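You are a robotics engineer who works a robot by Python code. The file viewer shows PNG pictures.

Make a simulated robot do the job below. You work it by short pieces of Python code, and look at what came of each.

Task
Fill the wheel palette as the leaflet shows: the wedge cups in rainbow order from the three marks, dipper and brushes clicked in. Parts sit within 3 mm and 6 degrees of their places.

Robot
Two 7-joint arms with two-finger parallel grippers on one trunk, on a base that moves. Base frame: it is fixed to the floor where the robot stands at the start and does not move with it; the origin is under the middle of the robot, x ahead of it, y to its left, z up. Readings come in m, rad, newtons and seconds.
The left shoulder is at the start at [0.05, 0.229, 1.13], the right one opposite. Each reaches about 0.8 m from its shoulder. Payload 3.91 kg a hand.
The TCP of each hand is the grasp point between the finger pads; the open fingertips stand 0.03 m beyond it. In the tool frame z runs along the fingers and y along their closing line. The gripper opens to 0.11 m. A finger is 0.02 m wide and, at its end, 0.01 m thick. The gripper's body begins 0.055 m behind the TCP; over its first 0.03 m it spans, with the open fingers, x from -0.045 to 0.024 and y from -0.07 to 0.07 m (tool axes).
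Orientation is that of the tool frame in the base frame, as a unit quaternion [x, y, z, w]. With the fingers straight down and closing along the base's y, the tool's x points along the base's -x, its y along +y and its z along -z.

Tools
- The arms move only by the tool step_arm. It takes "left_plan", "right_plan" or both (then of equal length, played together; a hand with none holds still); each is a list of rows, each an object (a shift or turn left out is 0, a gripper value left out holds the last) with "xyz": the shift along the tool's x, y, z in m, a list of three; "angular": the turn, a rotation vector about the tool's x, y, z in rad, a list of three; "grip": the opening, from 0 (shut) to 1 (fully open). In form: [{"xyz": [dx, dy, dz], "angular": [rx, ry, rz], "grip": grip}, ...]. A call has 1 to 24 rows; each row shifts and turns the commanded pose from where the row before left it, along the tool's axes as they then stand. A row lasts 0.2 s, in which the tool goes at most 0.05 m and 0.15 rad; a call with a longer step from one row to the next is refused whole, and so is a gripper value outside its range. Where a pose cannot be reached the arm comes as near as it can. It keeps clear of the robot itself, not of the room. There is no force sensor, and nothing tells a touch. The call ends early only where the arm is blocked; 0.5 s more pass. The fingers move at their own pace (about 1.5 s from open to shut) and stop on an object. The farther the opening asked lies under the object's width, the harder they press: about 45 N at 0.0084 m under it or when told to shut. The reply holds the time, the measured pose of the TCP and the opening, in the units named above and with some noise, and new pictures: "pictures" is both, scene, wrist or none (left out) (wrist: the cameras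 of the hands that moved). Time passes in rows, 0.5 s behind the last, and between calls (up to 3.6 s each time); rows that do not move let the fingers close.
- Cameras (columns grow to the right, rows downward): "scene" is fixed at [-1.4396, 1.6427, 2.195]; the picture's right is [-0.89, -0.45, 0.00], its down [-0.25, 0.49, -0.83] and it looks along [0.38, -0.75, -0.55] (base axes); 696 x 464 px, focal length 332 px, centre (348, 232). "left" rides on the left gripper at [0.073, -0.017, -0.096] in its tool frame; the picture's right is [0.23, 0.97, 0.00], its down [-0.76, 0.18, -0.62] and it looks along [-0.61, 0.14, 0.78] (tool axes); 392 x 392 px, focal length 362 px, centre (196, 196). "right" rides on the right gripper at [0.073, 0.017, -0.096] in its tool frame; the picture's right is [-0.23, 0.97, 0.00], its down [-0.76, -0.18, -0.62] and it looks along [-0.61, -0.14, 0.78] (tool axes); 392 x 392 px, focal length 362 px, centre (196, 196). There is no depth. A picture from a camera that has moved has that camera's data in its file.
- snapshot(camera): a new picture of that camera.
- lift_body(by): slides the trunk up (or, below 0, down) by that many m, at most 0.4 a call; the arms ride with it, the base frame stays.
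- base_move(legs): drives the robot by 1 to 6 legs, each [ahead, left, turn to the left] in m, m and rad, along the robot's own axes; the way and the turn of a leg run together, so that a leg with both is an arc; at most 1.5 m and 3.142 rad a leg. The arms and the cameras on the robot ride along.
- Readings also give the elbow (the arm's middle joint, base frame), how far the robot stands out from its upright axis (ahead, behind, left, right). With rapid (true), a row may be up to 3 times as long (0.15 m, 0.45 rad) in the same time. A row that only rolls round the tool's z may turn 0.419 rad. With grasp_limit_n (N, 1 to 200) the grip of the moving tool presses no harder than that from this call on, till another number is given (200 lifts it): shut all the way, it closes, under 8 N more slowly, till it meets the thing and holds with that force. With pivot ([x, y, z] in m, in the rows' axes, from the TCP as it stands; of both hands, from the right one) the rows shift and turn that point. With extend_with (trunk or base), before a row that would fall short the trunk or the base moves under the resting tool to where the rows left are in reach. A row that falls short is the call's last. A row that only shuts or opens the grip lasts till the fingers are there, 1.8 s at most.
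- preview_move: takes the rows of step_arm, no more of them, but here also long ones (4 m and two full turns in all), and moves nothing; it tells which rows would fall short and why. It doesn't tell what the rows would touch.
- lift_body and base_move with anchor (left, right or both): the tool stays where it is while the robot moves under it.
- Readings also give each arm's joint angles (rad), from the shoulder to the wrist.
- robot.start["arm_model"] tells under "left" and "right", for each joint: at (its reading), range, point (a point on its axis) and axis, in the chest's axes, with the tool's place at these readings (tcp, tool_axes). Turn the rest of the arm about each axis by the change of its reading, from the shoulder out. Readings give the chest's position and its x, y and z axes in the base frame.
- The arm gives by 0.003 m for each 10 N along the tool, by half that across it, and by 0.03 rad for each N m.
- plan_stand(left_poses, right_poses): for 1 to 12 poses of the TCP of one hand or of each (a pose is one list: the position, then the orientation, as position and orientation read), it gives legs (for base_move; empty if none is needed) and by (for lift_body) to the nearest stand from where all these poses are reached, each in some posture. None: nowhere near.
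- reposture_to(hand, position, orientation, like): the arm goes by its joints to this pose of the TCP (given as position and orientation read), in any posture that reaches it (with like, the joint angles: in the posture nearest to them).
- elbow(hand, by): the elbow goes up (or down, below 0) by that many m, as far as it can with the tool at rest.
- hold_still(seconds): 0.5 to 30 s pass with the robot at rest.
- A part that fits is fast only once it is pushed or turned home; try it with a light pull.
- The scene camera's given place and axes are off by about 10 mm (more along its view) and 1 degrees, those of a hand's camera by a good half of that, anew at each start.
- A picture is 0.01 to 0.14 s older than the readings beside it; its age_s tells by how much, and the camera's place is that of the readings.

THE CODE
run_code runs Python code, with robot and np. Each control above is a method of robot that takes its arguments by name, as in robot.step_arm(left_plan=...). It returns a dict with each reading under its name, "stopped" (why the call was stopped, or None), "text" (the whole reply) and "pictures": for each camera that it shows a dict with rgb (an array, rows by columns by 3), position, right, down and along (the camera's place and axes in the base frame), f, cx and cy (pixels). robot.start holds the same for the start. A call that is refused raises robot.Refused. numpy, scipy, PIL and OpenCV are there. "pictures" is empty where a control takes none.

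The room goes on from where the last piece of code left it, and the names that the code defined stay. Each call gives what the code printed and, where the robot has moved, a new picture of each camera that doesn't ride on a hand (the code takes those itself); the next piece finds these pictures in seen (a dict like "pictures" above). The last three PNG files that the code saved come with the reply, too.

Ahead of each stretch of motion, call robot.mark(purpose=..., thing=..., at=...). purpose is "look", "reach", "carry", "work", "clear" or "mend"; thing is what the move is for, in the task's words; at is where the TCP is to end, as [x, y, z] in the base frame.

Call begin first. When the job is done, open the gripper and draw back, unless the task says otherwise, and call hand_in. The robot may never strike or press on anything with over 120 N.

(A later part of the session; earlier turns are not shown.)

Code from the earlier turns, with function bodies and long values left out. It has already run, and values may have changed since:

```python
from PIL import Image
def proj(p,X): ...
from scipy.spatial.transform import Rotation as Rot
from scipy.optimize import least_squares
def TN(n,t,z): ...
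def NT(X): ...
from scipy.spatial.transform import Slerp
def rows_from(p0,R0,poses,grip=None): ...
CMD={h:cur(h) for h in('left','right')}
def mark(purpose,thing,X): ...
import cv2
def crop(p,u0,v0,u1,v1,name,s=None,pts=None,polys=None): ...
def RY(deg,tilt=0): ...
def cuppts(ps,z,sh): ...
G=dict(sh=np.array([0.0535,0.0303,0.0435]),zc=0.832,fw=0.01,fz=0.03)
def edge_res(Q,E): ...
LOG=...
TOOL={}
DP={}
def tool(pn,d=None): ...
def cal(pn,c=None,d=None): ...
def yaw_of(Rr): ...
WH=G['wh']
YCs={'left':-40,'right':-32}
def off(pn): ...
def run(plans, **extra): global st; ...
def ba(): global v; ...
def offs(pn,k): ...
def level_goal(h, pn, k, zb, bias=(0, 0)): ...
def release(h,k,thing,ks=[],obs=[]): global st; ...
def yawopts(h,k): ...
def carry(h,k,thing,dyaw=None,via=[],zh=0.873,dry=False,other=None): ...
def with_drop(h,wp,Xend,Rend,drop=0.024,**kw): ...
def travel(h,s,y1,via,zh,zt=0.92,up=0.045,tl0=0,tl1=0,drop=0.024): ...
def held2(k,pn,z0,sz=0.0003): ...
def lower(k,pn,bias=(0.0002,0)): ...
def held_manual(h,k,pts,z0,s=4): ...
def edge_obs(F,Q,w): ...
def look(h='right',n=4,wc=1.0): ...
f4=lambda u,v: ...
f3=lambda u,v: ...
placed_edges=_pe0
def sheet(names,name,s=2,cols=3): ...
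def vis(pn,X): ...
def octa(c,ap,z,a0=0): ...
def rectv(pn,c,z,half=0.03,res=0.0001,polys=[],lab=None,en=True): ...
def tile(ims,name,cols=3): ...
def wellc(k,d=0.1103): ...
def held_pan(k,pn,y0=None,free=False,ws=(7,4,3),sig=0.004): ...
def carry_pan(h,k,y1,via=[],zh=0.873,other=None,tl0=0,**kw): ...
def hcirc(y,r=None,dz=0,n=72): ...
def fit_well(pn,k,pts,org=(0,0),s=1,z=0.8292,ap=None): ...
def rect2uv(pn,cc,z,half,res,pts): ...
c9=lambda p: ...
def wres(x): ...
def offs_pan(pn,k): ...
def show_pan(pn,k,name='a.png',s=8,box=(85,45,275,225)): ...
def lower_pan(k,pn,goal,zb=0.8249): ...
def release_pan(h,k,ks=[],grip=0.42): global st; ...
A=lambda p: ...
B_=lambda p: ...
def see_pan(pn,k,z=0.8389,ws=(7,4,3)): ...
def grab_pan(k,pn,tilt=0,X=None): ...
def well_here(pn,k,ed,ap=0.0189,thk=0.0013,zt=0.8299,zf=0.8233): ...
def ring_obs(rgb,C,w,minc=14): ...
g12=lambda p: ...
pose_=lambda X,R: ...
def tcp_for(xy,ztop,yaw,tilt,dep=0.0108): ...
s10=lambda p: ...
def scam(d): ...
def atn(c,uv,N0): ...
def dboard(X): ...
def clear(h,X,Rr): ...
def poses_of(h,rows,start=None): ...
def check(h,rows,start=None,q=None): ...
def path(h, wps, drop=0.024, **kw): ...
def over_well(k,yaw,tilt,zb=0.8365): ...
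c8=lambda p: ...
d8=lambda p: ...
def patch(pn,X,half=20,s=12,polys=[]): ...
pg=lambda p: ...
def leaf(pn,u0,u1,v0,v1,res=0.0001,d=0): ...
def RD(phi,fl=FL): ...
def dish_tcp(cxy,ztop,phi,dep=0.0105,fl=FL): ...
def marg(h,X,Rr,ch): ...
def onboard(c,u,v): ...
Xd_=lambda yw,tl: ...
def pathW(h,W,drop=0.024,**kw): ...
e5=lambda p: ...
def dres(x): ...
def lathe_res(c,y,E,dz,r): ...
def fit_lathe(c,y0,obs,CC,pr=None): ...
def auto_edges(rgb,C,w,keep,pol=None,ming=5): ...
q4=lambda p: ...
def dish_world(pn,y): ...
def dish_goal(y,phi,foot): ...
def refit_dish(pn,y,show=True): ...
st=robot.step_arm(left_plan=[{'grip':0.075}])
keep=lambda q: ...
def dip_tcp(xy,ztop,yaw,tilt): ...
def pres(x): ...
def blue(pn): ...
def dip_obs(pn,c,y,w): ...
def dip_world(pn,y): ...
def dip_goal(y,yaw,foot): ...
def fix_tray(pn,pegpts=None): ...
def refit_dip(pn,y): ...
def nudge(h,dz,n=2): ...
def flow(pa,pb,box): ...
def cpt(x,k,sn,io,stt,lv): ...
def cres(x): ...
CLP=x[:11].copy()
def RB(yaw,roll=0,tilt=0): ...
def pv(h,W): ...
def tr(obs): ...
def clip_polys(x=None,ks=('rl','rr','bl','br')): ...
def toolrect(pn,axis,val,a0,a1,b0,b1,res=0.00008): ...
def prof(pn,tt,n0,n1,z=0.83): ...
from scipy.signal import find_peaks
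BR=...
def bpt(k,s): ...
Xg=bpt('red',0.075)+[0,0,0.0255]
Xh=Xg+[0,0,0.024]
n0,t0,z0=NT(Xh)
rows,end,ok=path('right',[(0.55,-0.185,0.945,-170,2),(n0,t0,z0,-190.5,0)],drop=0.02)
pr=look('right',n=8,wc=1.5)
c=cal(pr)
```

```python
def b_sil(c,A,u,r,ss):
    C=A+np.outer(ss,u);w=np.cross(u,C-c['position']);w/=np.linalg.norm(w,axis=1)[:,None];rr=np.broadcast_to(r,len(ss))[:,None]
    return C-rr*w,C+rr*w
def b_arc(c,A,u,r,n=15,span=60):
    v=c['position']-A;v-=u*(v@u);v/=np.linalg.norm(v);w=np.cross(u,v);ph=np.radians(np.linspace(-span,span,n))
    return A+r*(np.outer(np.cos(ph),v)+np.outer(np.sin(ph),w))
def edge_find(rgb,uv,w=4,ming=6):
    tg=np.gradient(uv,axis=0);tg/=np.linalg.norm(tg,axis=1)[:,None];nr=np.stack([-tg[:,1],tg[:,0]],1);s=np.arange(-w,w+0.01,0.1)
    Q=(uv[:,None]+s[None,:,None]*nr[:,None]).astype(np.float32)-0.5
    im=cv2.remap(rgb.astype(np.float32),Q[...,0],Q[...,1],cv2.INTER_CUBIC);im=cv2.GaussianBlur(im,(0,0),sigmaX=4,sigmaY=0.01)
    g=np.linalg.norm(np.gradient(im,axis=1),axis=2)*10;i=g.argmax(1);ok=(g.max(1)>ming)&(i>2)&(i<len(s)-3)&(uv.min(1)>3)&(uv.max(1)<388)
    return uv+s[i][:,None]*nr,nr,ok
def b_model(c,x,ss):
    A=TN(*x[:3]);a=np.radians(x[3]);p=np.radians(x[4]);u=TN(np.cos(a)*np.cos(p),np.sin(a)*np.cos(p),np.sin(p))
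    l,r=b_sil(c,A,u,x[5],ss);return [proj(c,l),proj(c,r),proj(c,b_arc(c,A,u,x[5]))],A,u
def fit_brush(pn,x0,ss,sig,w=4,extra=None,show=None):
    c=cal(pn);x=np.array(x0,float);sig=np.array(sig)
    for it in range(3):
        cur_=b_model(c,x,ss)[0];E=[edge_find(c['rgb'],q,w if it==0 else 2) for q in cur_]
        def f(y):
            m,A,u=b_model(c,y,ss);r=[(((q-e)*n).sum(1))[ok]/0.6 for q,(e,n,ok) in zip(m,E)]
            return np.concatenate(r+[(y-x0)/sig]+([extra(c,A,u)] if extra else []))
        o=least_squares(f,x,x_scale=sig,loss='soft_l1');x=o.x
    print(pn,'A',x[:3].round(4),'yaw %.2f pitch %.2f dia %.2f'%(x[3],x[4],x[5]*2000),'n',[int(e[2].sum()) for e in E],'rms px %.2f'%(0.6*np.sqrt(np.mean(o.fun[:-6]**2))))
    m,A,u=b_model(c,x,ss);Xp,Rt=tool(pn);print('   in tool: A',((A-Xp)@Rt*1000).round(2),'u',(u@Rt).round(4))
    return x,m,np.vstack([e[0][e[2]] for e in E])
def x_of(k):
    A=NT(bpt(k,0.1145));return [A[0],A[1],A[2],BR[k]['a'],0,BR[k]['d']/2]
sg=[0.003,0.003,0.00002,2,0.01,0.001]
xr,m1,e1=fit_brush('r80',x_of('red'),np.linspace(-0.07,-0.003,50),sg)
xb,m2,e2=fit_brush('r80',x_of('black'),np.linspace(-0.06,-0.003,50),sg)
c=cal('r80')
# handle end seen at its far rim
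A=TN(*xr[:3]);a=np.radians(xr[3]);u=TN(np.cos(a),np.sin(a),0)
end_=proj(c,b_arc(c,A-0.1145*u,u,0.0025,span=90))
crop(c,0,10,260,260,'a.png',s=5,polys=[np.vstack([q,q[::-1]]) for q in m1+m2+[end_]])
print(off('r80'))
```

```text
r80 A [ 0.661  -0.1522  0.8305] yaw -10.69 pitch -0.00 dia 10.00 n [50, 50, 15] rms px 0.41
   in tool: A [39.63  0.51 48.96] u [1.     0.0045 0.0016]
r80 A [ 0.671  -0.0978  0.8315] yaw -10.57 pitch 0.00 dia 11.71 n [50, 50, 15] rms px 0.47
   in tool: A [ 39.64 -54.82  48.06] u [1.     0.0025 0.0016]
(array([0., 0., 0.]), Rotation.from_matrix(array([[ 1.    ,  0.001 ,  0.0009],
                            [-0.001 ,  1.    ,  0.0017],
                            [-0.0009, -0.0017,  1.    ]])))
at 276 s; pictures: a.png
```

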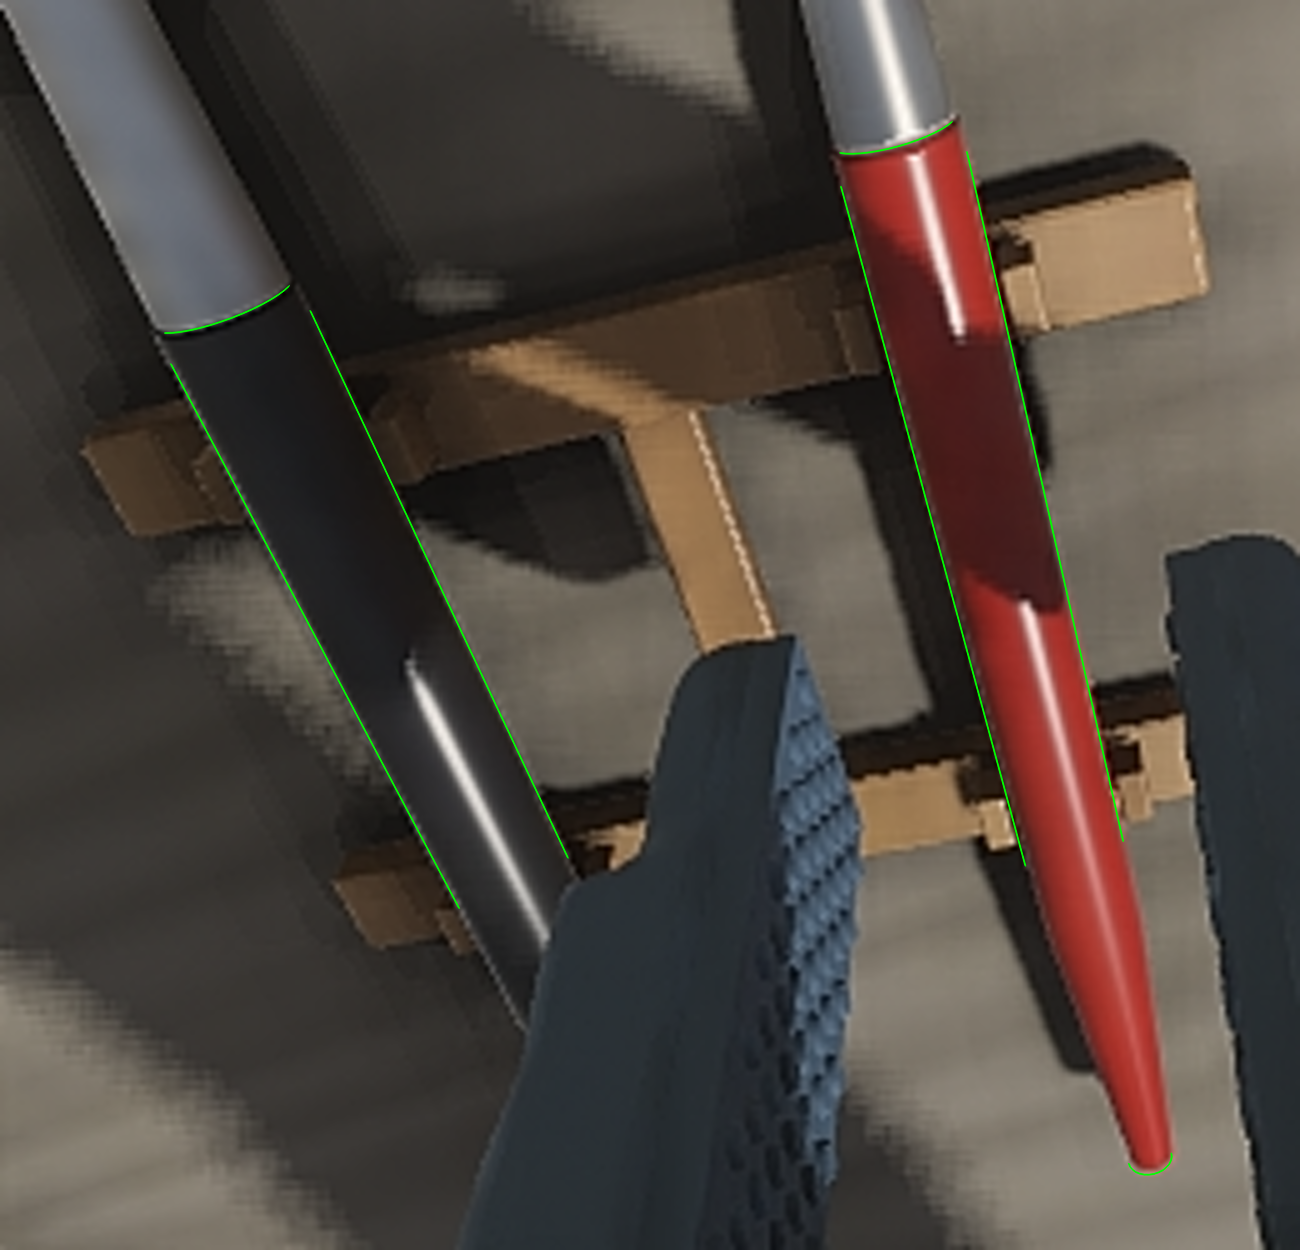

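```python
Xp,Rt=tool('r80');dX,dR=off('r80')
Xg=Xp+Rt@np.array([0.0001,0.0005,0.0235])+dX;Rg=CMD['right'][1]*Rot.from_rotvec([0,0,0.004])
X0,R0=CMD['right'];ps=[(Xg+[0,0,0.012],Rg),(Xg+[0,0,0.004],Rg),(Xg,Rg)]
rows=rows_from(X0,R0,ps);rows[0]['grip']=0.185
run({'right':(rows,ps[-1])})
pr=look('right',n=8,wc=2);print(pr)
sg2=[0.003,0.003,0.003,2,0.01,0.00001]
x0=xr.copy();x0[5]=0.005
x,m,e=fit_brush(pr,x0,np.linspace(-0.04,-0.003,50),sg2,w=5)
x,m,e=fit_brush(pr,x0,np.linspace(-0.04,-0.003,50),sg,w=5)
c=cal(pr);crop(c,0,0,392,392,'a.png',s=3,polys=[np.vstack([q,q[::-1]]) for q in m])
```

```text
right NT [ 0.6229 -0.1455  0.8558] err [ 0.9089 -0.1157 -0.1   ] rot err [ 0.1  -0.09  0.37] w 0.0202 j [1.262, 0.284, -1.299, 1.119, -1.915, 1.597, 0.37] elb [ 0.323  -0.1814  1.0424]
t 276.4 stopped None chest z 1.1306
r81 pic [0.2 0.6 0.1] [ 0.07 -0.16  0.3 ] read [ 0.8 -0.5 -0.1] [ 0.06 -0.12  0.37]
r81
r81 A [ 0.6613 -0.1519  0.8293] yaw -10.65 pitch 0.00 dia 10.00 n [50, 50, 15] rms px 0.34
   in tool: A [39.5  -0.23 26.68] u [1.     0.0028 0.0018]
r81 A [ 0.6616 -0.1522  0.8305] yaw -10.66 pitch 0.00 dia 9.89 n [50, 50, 15] rms px 0.33
   in tool: A [39.86 -0.07 25.48] u [1.     0.0028 0.0018]
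at 276 s; pictures: scene, a.png
```

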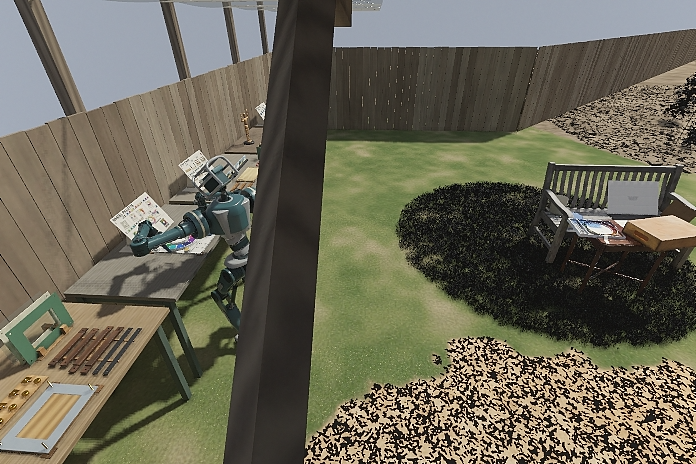

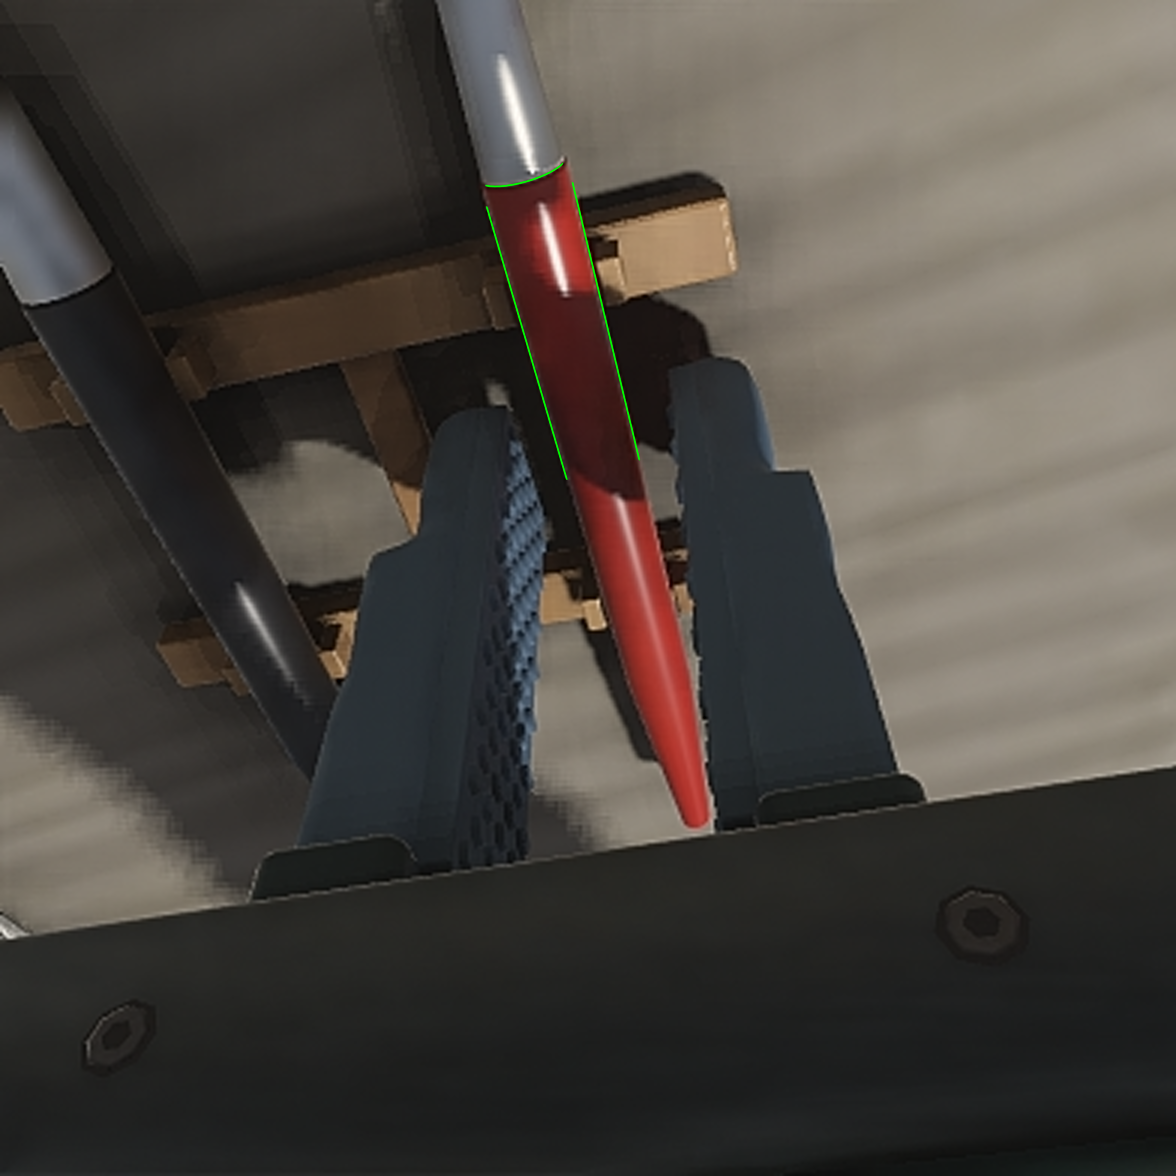

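```python
run({'right':([{'grip':0}],CMD['right'])},grasp_limit_n=40)
pr=look('right',n=8,wc=3);print(pr,st['right_grip_width'])
x,m,e=fit_brush(pr,x,np.linspace(-0.026,-0.003,40),sg,w=5)
c=cal(pr);crop(c,0,0,392,392,'a.png',s=3,polys=[np.vstack([q,q[::-1]]) for q in m])
a=toolrect('r81','z',0.0305,-0.04,0.05,-0.07,0.03,res=0.0001);Image.fromarray(a).save('b.png')
```

```text
right NT [ 0.6229 -0.1455  0.8557] err [ 0.9089 -0.1157 -0.2   ] rot err [ 0.09  0.03 -0.1 ] w 0.0086 j [1.262, 0.284, -1.299, 1.119, -1.916, 1.597, 0.379] elb [ 0.323  -0.1814  1.0424]
t 277.4 stopped None chest z 1.1306
r82 pic [-0.6  1.3  0.8] [ 0.06 -0.13 -0.32] read [ 0.8 -0.5 -0.2] [ 0.09 -0.01 -0.1 ]
r82 0.0086
r82 A [ 0.6612 -0.1521  0.8305] yaw -10.47 pitch 0.00 dia 9.96 n [40, 40, 15] rms px 0.43
   in tool: A [39.64 -0.25 25.55] u [ 1.     -0.0063  0.0009]
at 277 s; pictures: scene, a.png, b.png
```

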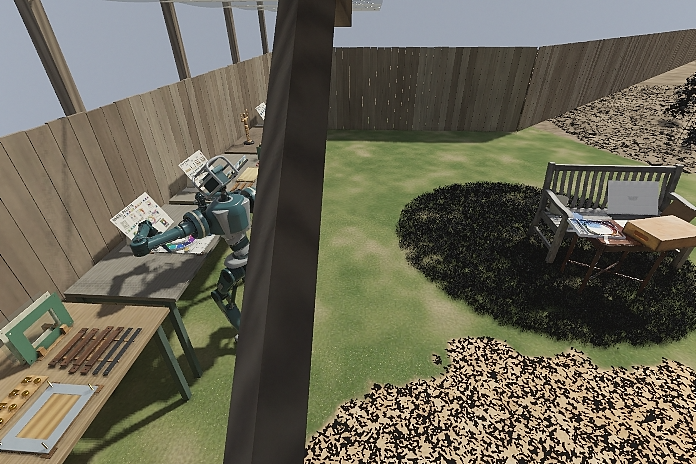

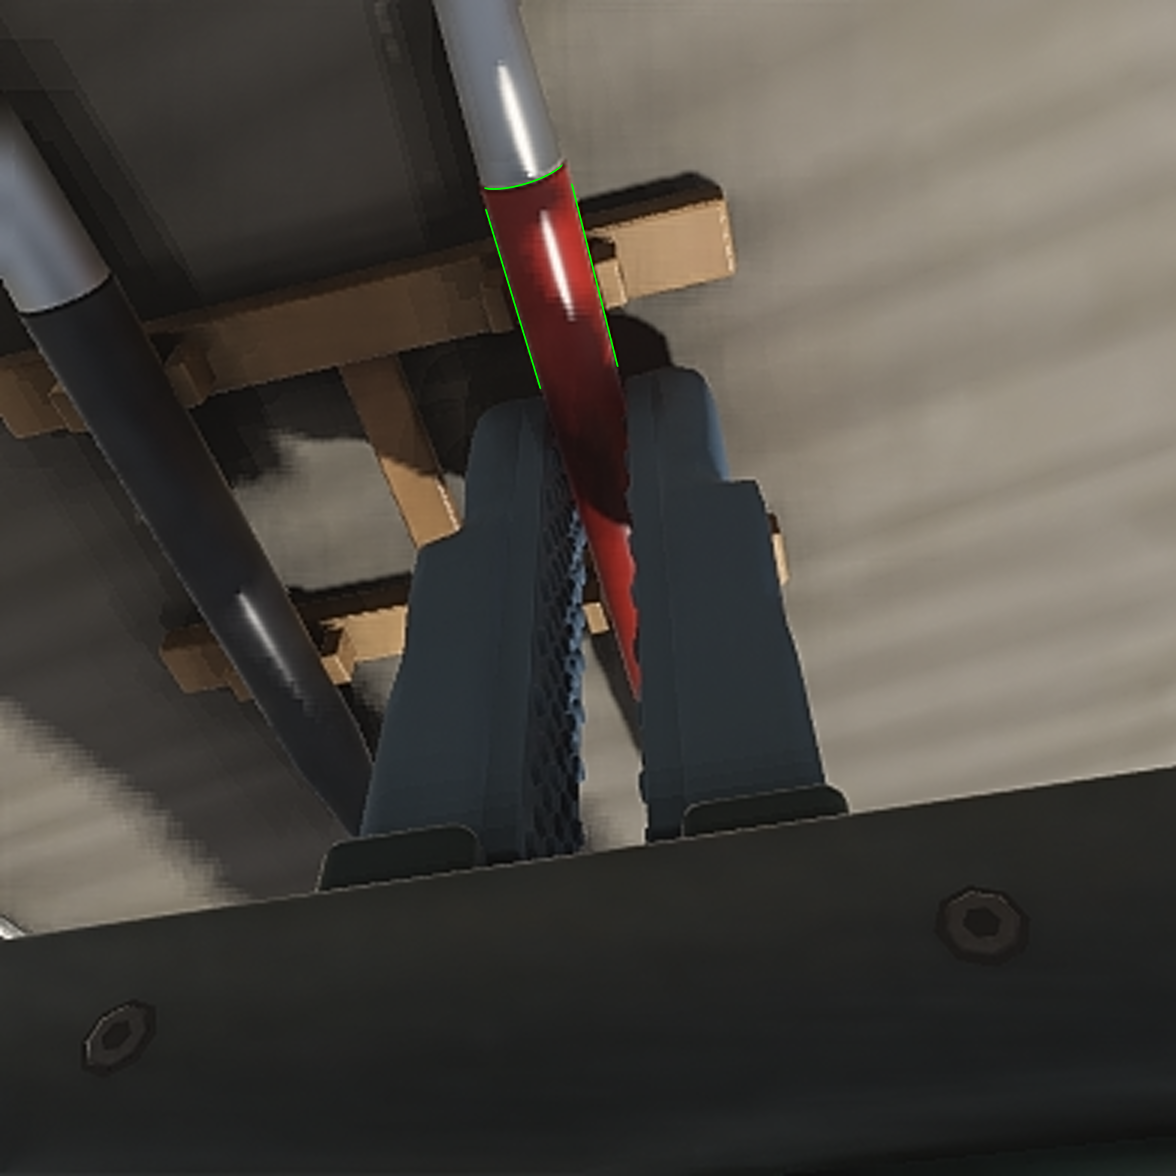

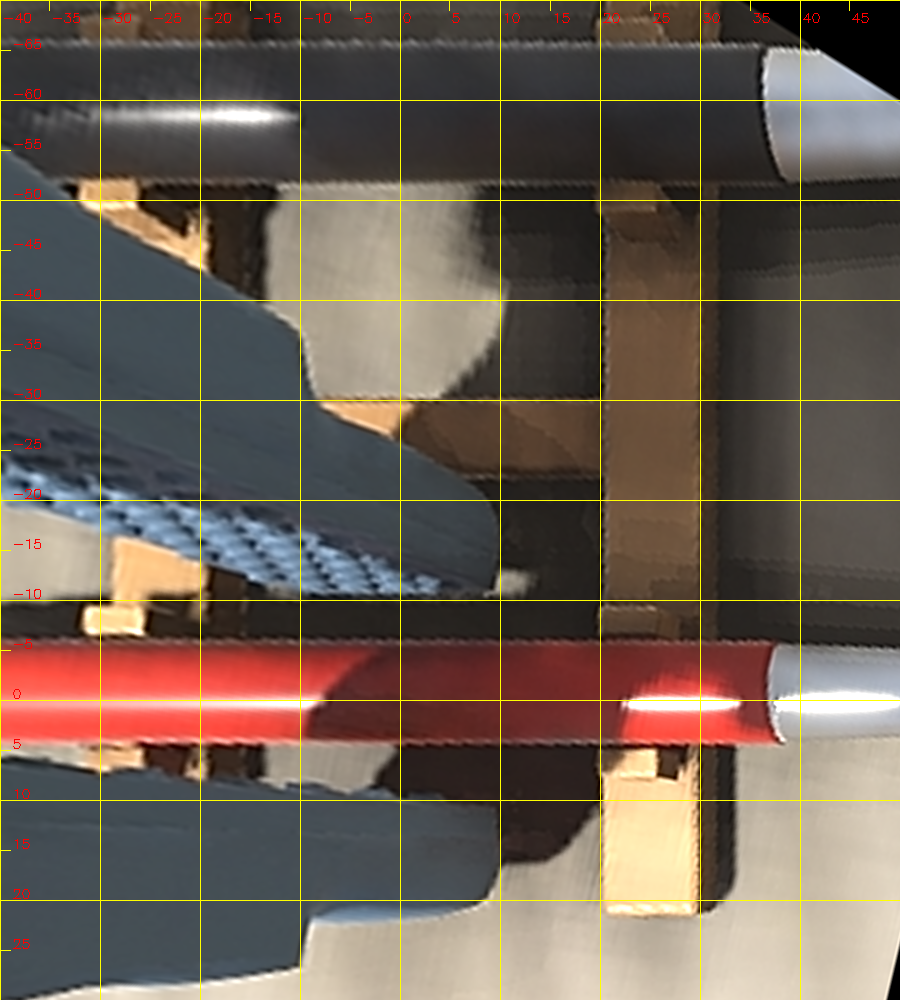

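```python
print(WH)
def clipc(k,x=None):
    x=CLP if x is None else x
    return (cpt(x,k,-1,0,-1,'b')+cpt(x,k,1,0,1,'b'))/2
Cr=(clipc('rl')+clipc('rr'))/2;ur=clipc('rr')-clipc('rl');ur/=np.linalg.norm(ur);print(NT(Cr),NT(ur))
yawP=-270+np.degrees(WH[2])
n1,t1,_=NT(Cr-ur*0.0002);n0,t0,z0=NT(CMD['right'][0])
W=[(TN(n0,t0,0.90),CMD['right'][1]),(TN(0.60,-0.07,0.94),RY(-212)),(TN(0.545,0.11,0.945),RY(-256)),(TN(n1,t1,0.925),RY(yawP)),(TN(n1,t1,0.869),RY(yawP))]
rows,end,ok=pathW('right',W,drop=0.02)
def brush_clear(rows,h='right'):
    out=[]
    ps=[CMD[h]]+poses_of(h,rows)
    for (Xa,Ra),(Xb,Rb) in zip(ps[:-1],ps[1:]):
        for f in np.linspace(0,1,5):
            X=Xa+f*(Xb-Xa);R=Slerp([0,1],Rot.concatenate([Ra,Rb]))(f)
            Q=NT(X+R.apply(np.stack([np.linspace(-0.075,0.095,35),np.zeros(35),np.full(35,0.0255)],1)))
            dr=np.maximum(np.hypot(Q[:,0]-0.5085,Q[:,1]-0.053)-0.0258,0);dz=np.maximum(Q[:,2]-0.8796,0);out.append(np.hypot(dr,dz).min()-0.006)
    return min(out)
print('dipper clearance',brush_clear(rows));print([NT(p[0]).round(3).tolist()+[round(yaw_of(p[1]))] for p in poses_of('right',rows)])
```

```text
[0.6871 0.1564 0.0016]
[0.5267 0.196  0.8265] [ 0.0016 -1.      0.    ]
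rows 15 leaflet 0.214 fence 0.420 forearm 0.298 joint margin 0.19 q [ 1.58 -0.17 -1.81  1.67 -1.58  1.33  2.81]
every row is in reach
dipper clearance 0.015204292435054017
[[0.622, -0.144, 0.882, 169], [0.617, -0.127, 0.908, 164], [0.609, -0.1, 0.924, 156], [0.6, -0.07, 0.936, 148], [0.591, -0.039, 0.941, 140], [0.581, -0.006, 0.942, 132], [0.57, 0.027, 0.943, 124], [0.56, 0.059, 0.944, 116], [0.551, 0.093, 0.944, 108], [0.541, 0.13, 0.94, 101], [0.532, 0.17, 0.929, 94], [0.527, 0.196, 0.907, 90], [0.527, 0.196, 0.886, 90], [0.527, 0.196, 0.874, 90], [0.527, 0.196, 0.869, 90]]
at 277 s; pictures: scene
```

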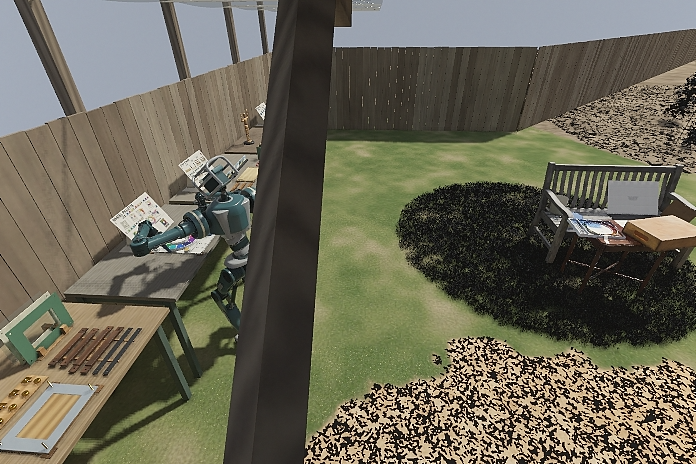

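```python
W=[(TN(n0,t0,0.912),CMD['right'][1]),(TN(0.60,-0.07,0.945),RY(-212)),(TN(0.545,0.11,0.955),RY(-256)),(TN(n1,t1,0.945),RY(yawP)),(TN(n1,t1,0.869),RY(yawP))]
rows,end,ok=pathW('right',W,drop=0.02);print('dipper clearance',brush_clear(rows));assert ok
print([NT(p[0]).round(3).tolist()+[round(yaw_of(p[1]))] for p in poses_of('right',rows)][:3])
mark('carry','red brush',TN(n1,t1,0.857))
run({'right':(rows,end)});YCs['right']=-270
pr=look('right',n=8,wc=1.5);pl=look('left',n=8,wc=3);print(pr,pl)
c=cal(pr);crop(c,0,0,392,392,'a.png',s=3,polys=[proj(c,p) for p in clip_polys()])
c=cal(pl);crop(c,60,140,300,310,'b.png',s=6,polys=[proj(c,p) for p in clip_polys()])
```

```text
rows 16 leaflet 0.215 fence 0.419 forearm 0.298 joint margin 0.19 q [ 1.62 -0.18 -1.83  1.67 -1.55  1.3   2.81]
every row is in reach
dipper clearance 0.018786761292587502
[[0.622, -0.145, 0.882, 169], [0.619, -0.133, 0.912, 167], [0.612, -0.109, 0.928, 159]]
right NT [0.5278 0.1948 0.8691] err [ 1.5982 -0.9377  0.1   ] rot err [-0.03  0.16 -0.09] w 0.0086 j [1.311, -0.138, -1.588, 1.663, -1.822, 1.613, 2.77] elb [ 0.3997 -0.0773  1.0515]
t 280.9 stopped None chest z 1.1298
r83 pic [-0.   0.   2.2] [ 0.1   0.21 -0.21] read [ 1.1 -1.5  0.1] [ 0.03  0.16 -0.09]
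l59 pic [-1.2 -0.3 -0.8] [-0.14  0.04  0.24] read [ 1.7  0.6 -0.1] [-0.2   0.08  0.2 ]
r83 l59
at 281 s; pictures: scene, a.png, b.png
```

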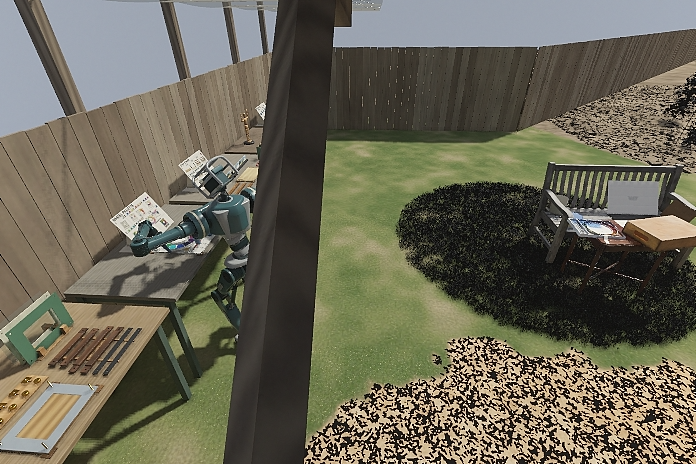

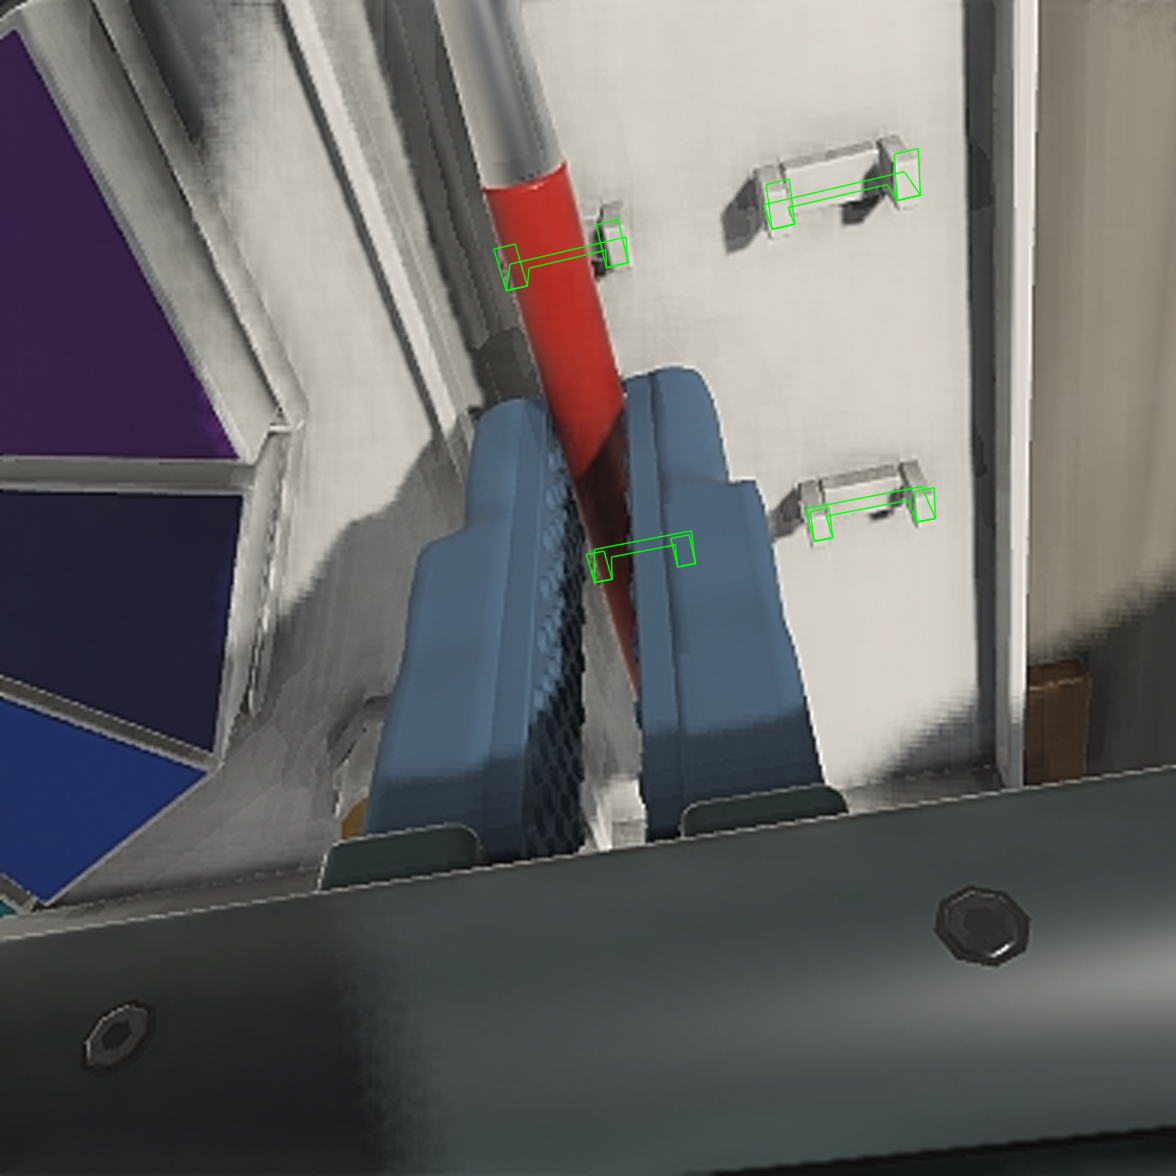

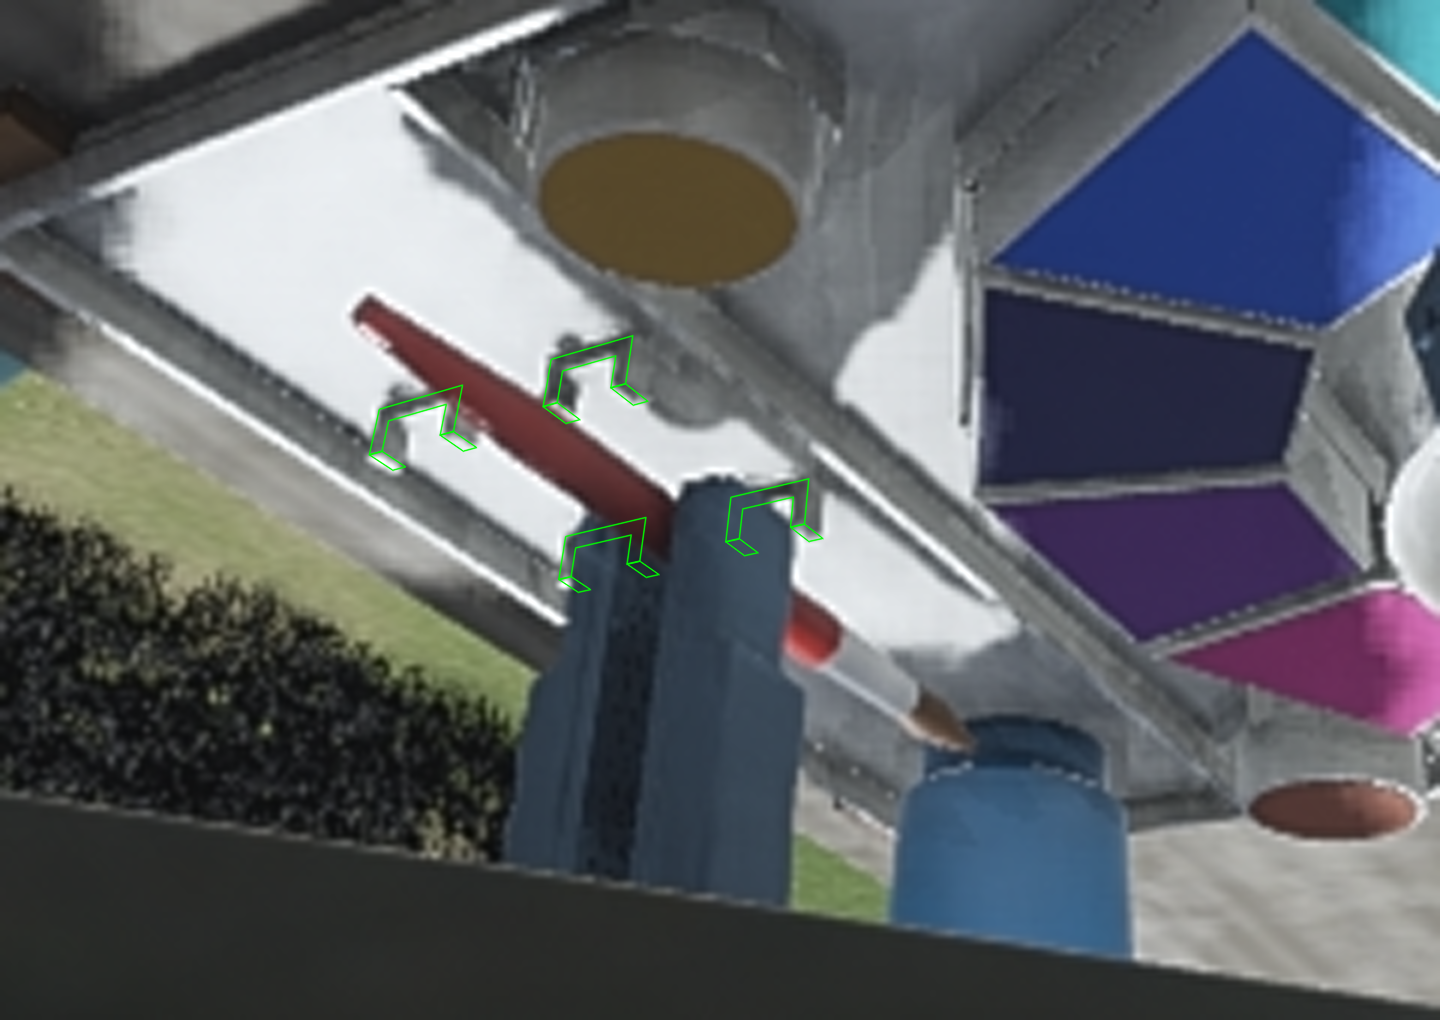

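```python
c=cal(pr)
ims=[patch(pr,clipc(k)+[0,0,0.003],half=36,s=10) for k in('br','bl')]+[patch(pr,clipc('rr')+[0,0,0.003],half=36,s=10)]
Image.fromarray(np.vstack([np.hstack(ims[:2]),np.hstack([ims[2],ims[2]*0])])).save('a.png')
```

```text
at 281 s; pictures: a.png
```

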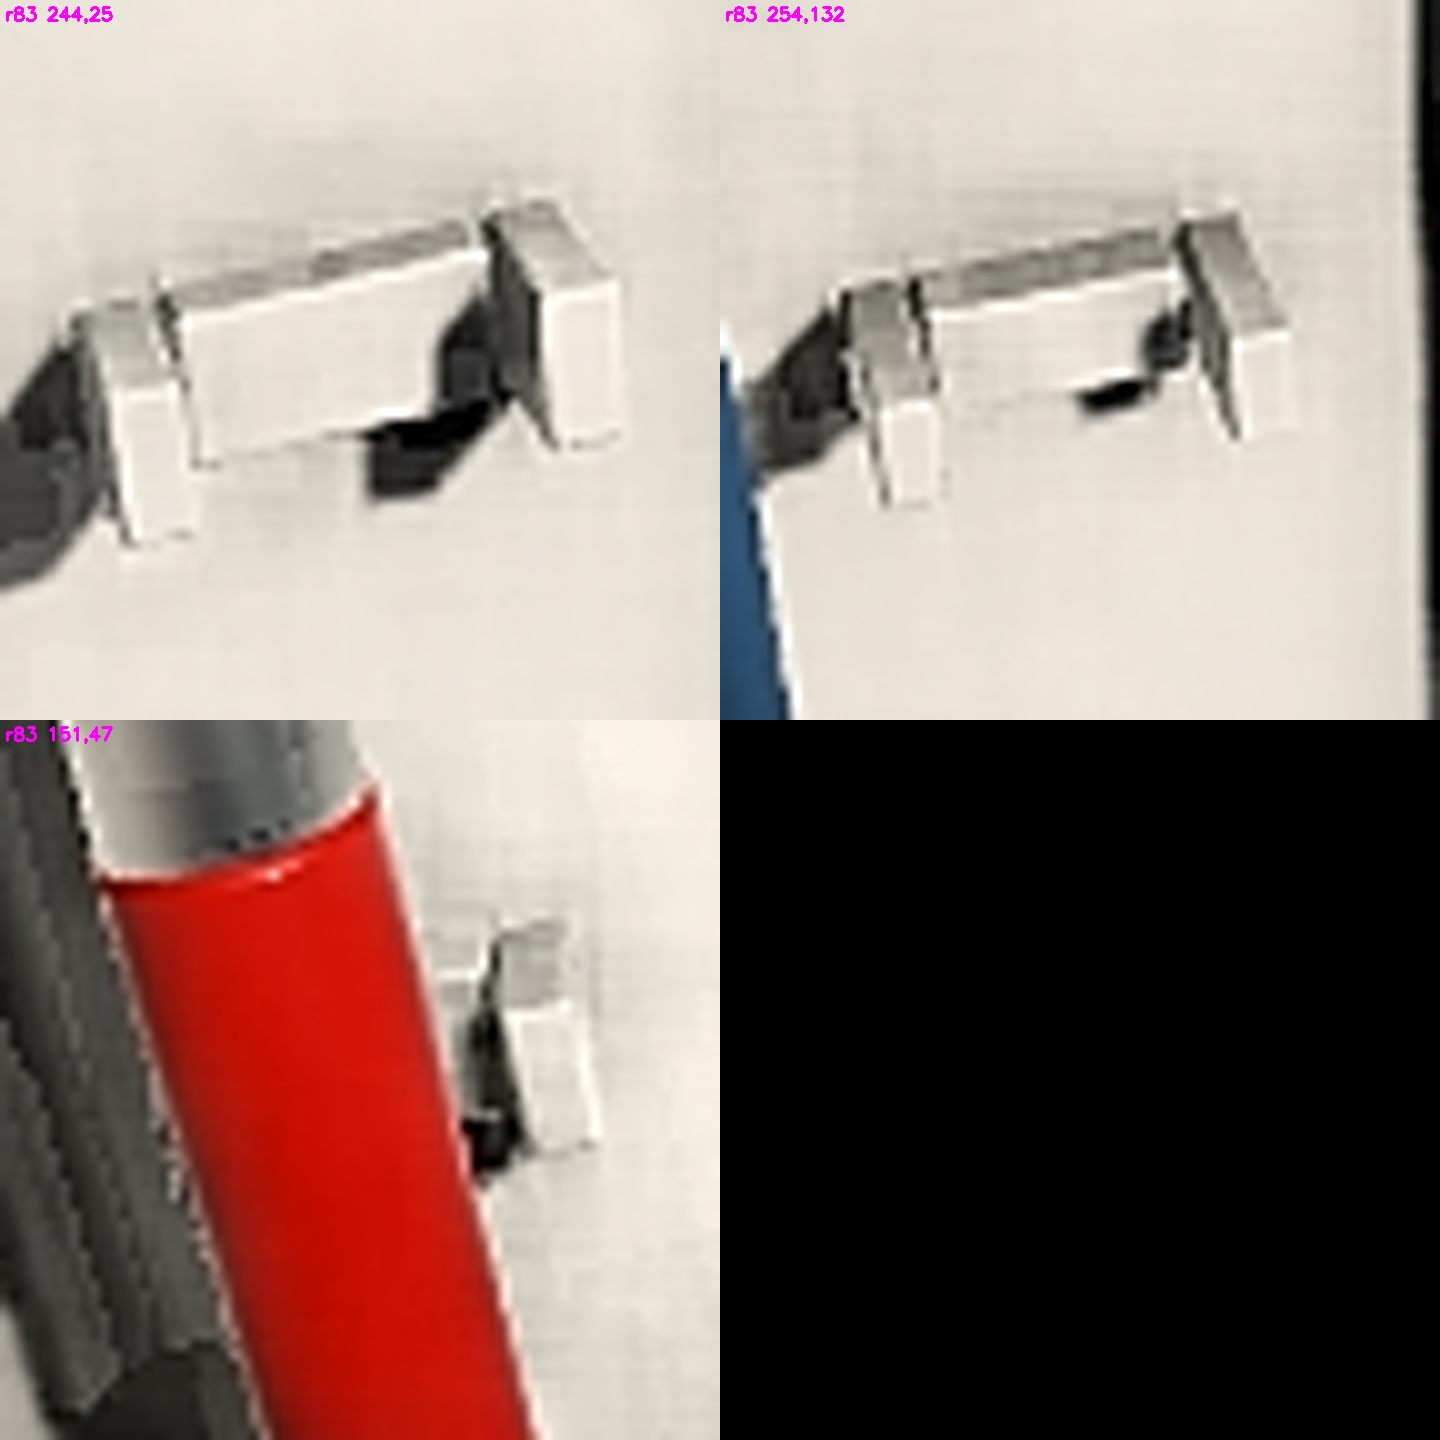

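```python
def O(u0,v0,L,dx=0,dy=0): return [(k,sn,io,s_,lv,np.array([u0+(u-dx)/10,v0+(v-dy)/10])) for k,sn,io,s_,lv,u,v in L]
OB83=O(244,25,[('br',1,1,-1,'p',108,395),('br',1,0,-1,'p',175,382),('br',1,1,1,'p',130,548),('br',1,0,1,'p',198,535),('br',1,1,-1,'f',78,315),('br',1,0,-1,'f',142,297),
 ('br',-1,0,-1,'p',540,290),('br',-1,1,-1,'p',618,276),('br',-1,0,1,'p',555,448),('br',-1,1,1,'p',622,432),('br',-1,0,-1,'f',487,215),('br',-1,1,-1,'f',552,197)])+\
 O(254,132,[('bl',1,1,-1,'p',878,405),('bl',1,0,-1,'p',935,394),('bl',1,1,1,'p',888,508),('bl',1,0,1,'p',945,497),('bl',1,1,-1,'f',845,293),('bl',1,0,-1,'f',900,280),
 ('bl',-1,0,-1,'p',1233,338),('bl',-1,1,-1,'p',1290,327),('bl',-1,0,1,'p',1240,440),('bl',-1,0,-1,'f',1183,225),('bl',-1,1,-1,'f',1238,213)],dx=720)+\
 O(151,47,[('rr',-1,0,-1,'p',500,1012),('rr',-1,1,-1,'p',572,998),('rr',-1,0,1,'p',530,1160),('rr',-1,1,1,'p',602,1145),('rr',-1,0,-1,'f',495,938),('rr',-1,1,-1,'f',565,920)],dy=720)
CLP0=np.array(CLP).copy()
def fix_clip(pn,OB,ks,free=True):
    global CLP
    d=DP.get(pn,np.zeros(6));x=np.array(CLP)
    sx=np.array([4,4,5,5,4,4,4,4,5,5,3])*1e-4*(1 if free else 0.01)
    for it in range(3):
        DP[pn]=d;Es=[]
        for k,sd in ks:
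            E=placed_edges(pn,k,w=6 if it==0 else 3.5,seed=np.array(sd))
            if E is not None:Es.append((k,E))
        def f(y):
            c=cal(pn,None,y[:6])
            return np.concatenate([(proj(c,cpt(y[6:],*o[:5]))-o[5])/0.5 for o in OB]+[edge_res(proj(c,cuppts(G['q_'+k],G['zp'],G['sh'])),E)/0.7 for k,E in Es]+[y[:3]/0.001,y[3:6]/0.002,(y[6:]-np.array(CLP))/sx])
        o=least_squares(f,np.concatenate([d,x]),x_scale=0.001,loss='soft_l1',f_scale=2);d=o.x[:6];x=o.x[6:]
    DP[pn]=d;print('pose fix',(NT(d[:3])*1000).round(2),np.degrees(d[3:]).round(2),'rms px',(0.5*np.sqrt(np.mean(o.fun[:2*len(OB)]**2))).round(2) if OB else '',[(k,len(E)) for k,E in Es],(0.7*np.sqrt(np.mean(o.fun[2*len(OB):-17]**2))).round(2) if Es else '');print((x*1000).round(2));return x
x=fix_clip('r83',OB83,[('purple',(25,100)),('navy',(40,200)),('blue',(20,265))])
Xp,Rt=tool('r83');A=Xp+Rt@np.array([0.0396,0,0.0257]);x0=[*NT(A),-90,0,0.005]
xr,m,e=fit_brush('r83',x0,np.linspace(-0.026,-0.003,40),[0.003,0.003,0.00002,2,0.01,0.001],w=4)
print('tool',NT(Xp),yaw_of(Rot.from_matrix(Rt)),'x axis',NT(Rt[:,0]),'y',NT(Rt[:,1]))
c=cal('r83');crop(c,140,20,340,200,'a.png',s=7,polys=[proj(c,p) for p in clip_polys(x)]+[np.vstack([q,q[::-1]]) for q in m])
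```

```text
pose fix [ 0.37 -1.44  0.82] [-0.   -0.02 -0.03] rms px 0.29 [('purple', 12), ('navy', 18), ('blue', 12)] 0.19
[526.44 491.83 220.86 170.99  10.54  13.1    2.61   5.82 832.59 826.52 823.47]
r83 A [0.5274 0.155  0.8447] yaw -89.78 pitch 0.00 dia 9.36 n [40, 40, 15] rms px 0.35
   in tool: A [39.42 -0.13 25.7 ] u [ 1.     -0.0048 -0.0007]
tool [0.5273 0.1944 0.8705] 89.94676789686574 x axis [-0.0009 -1.     -0.0006] y [-1.      0.0009  0.0021]
at 281 s; pictures: a.png
```

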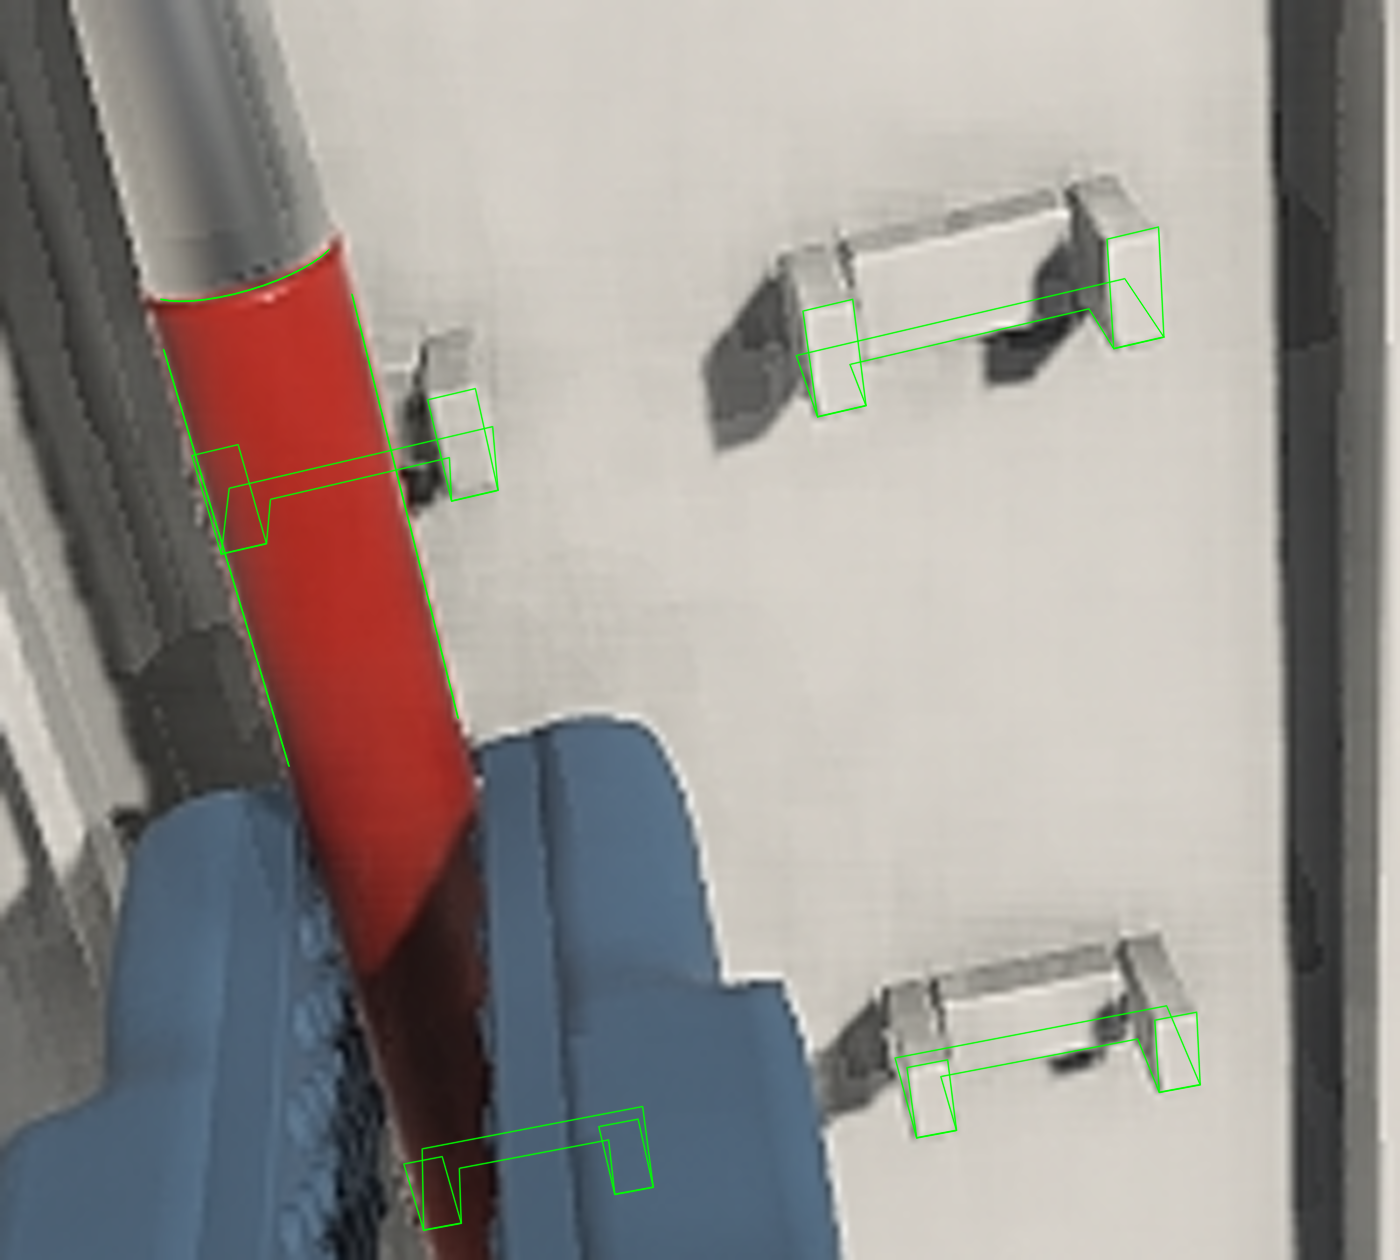

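```python
CLP=x.copy();CLP[4]=0.0111;CLP[0]=0.52117+0.00555
X0,R0=CMD['right'];D=TN(-0.0005,0.0015,0)
ps=[(X0+D+[0,0,-0.004],R0),(X0+D+[0,0,-0.009],R0)]
run({'right':(rows_from(X0,R0,ps),ps[-1])})
pr=look('right',n=8,wc=3);LOG[pr].pop('cmd');TOOL.pop(pr,None);pl=look('left',n=8,wc=3);print(pr,pl)
ims=[patch(pr,clipc(k)+[0,0,0.003],half=40,s=9,polys=clip_polys(None,[k])[:2]) for k in('br','bl','rr')];ims.append(patch(pl,clipc('rl')+[0,0,0.003],half=40,s=9,polys=clip_polys(None,['rl'])))
Image.fromarray(np.vstack([np.hstack(ims[:2]),np.hstack(ims[2:])])).save('a.png')
```

```text
right NT [0.5271 0.198  0.8603] err [ 0.2867  0.8381 -0.3454] rot err [ 0.07  0.07 -0.07] w 0.0086 j [1.299, -0.141, -1.606, 1.655, -1.836, 1.599, 2.768] elb [ 0.3977 -0.0759  1.0502]
t 281.7 stopped None chest z 1.1298
r84 pic [-0.2  1.8  1.4] [ 0.06  0.1  -0.12] read [ 0.6  0.7 -0.3] [ 0.09  0.04 -0.07]
l60 pic [-1.4 -0.4 -0.6] [-0.15  0.04  0.23] read [1.6 0.6 0.1] [-0.29  0.06  0.31]
r84 l60
at 282 s; pictures: scene, a.png
```

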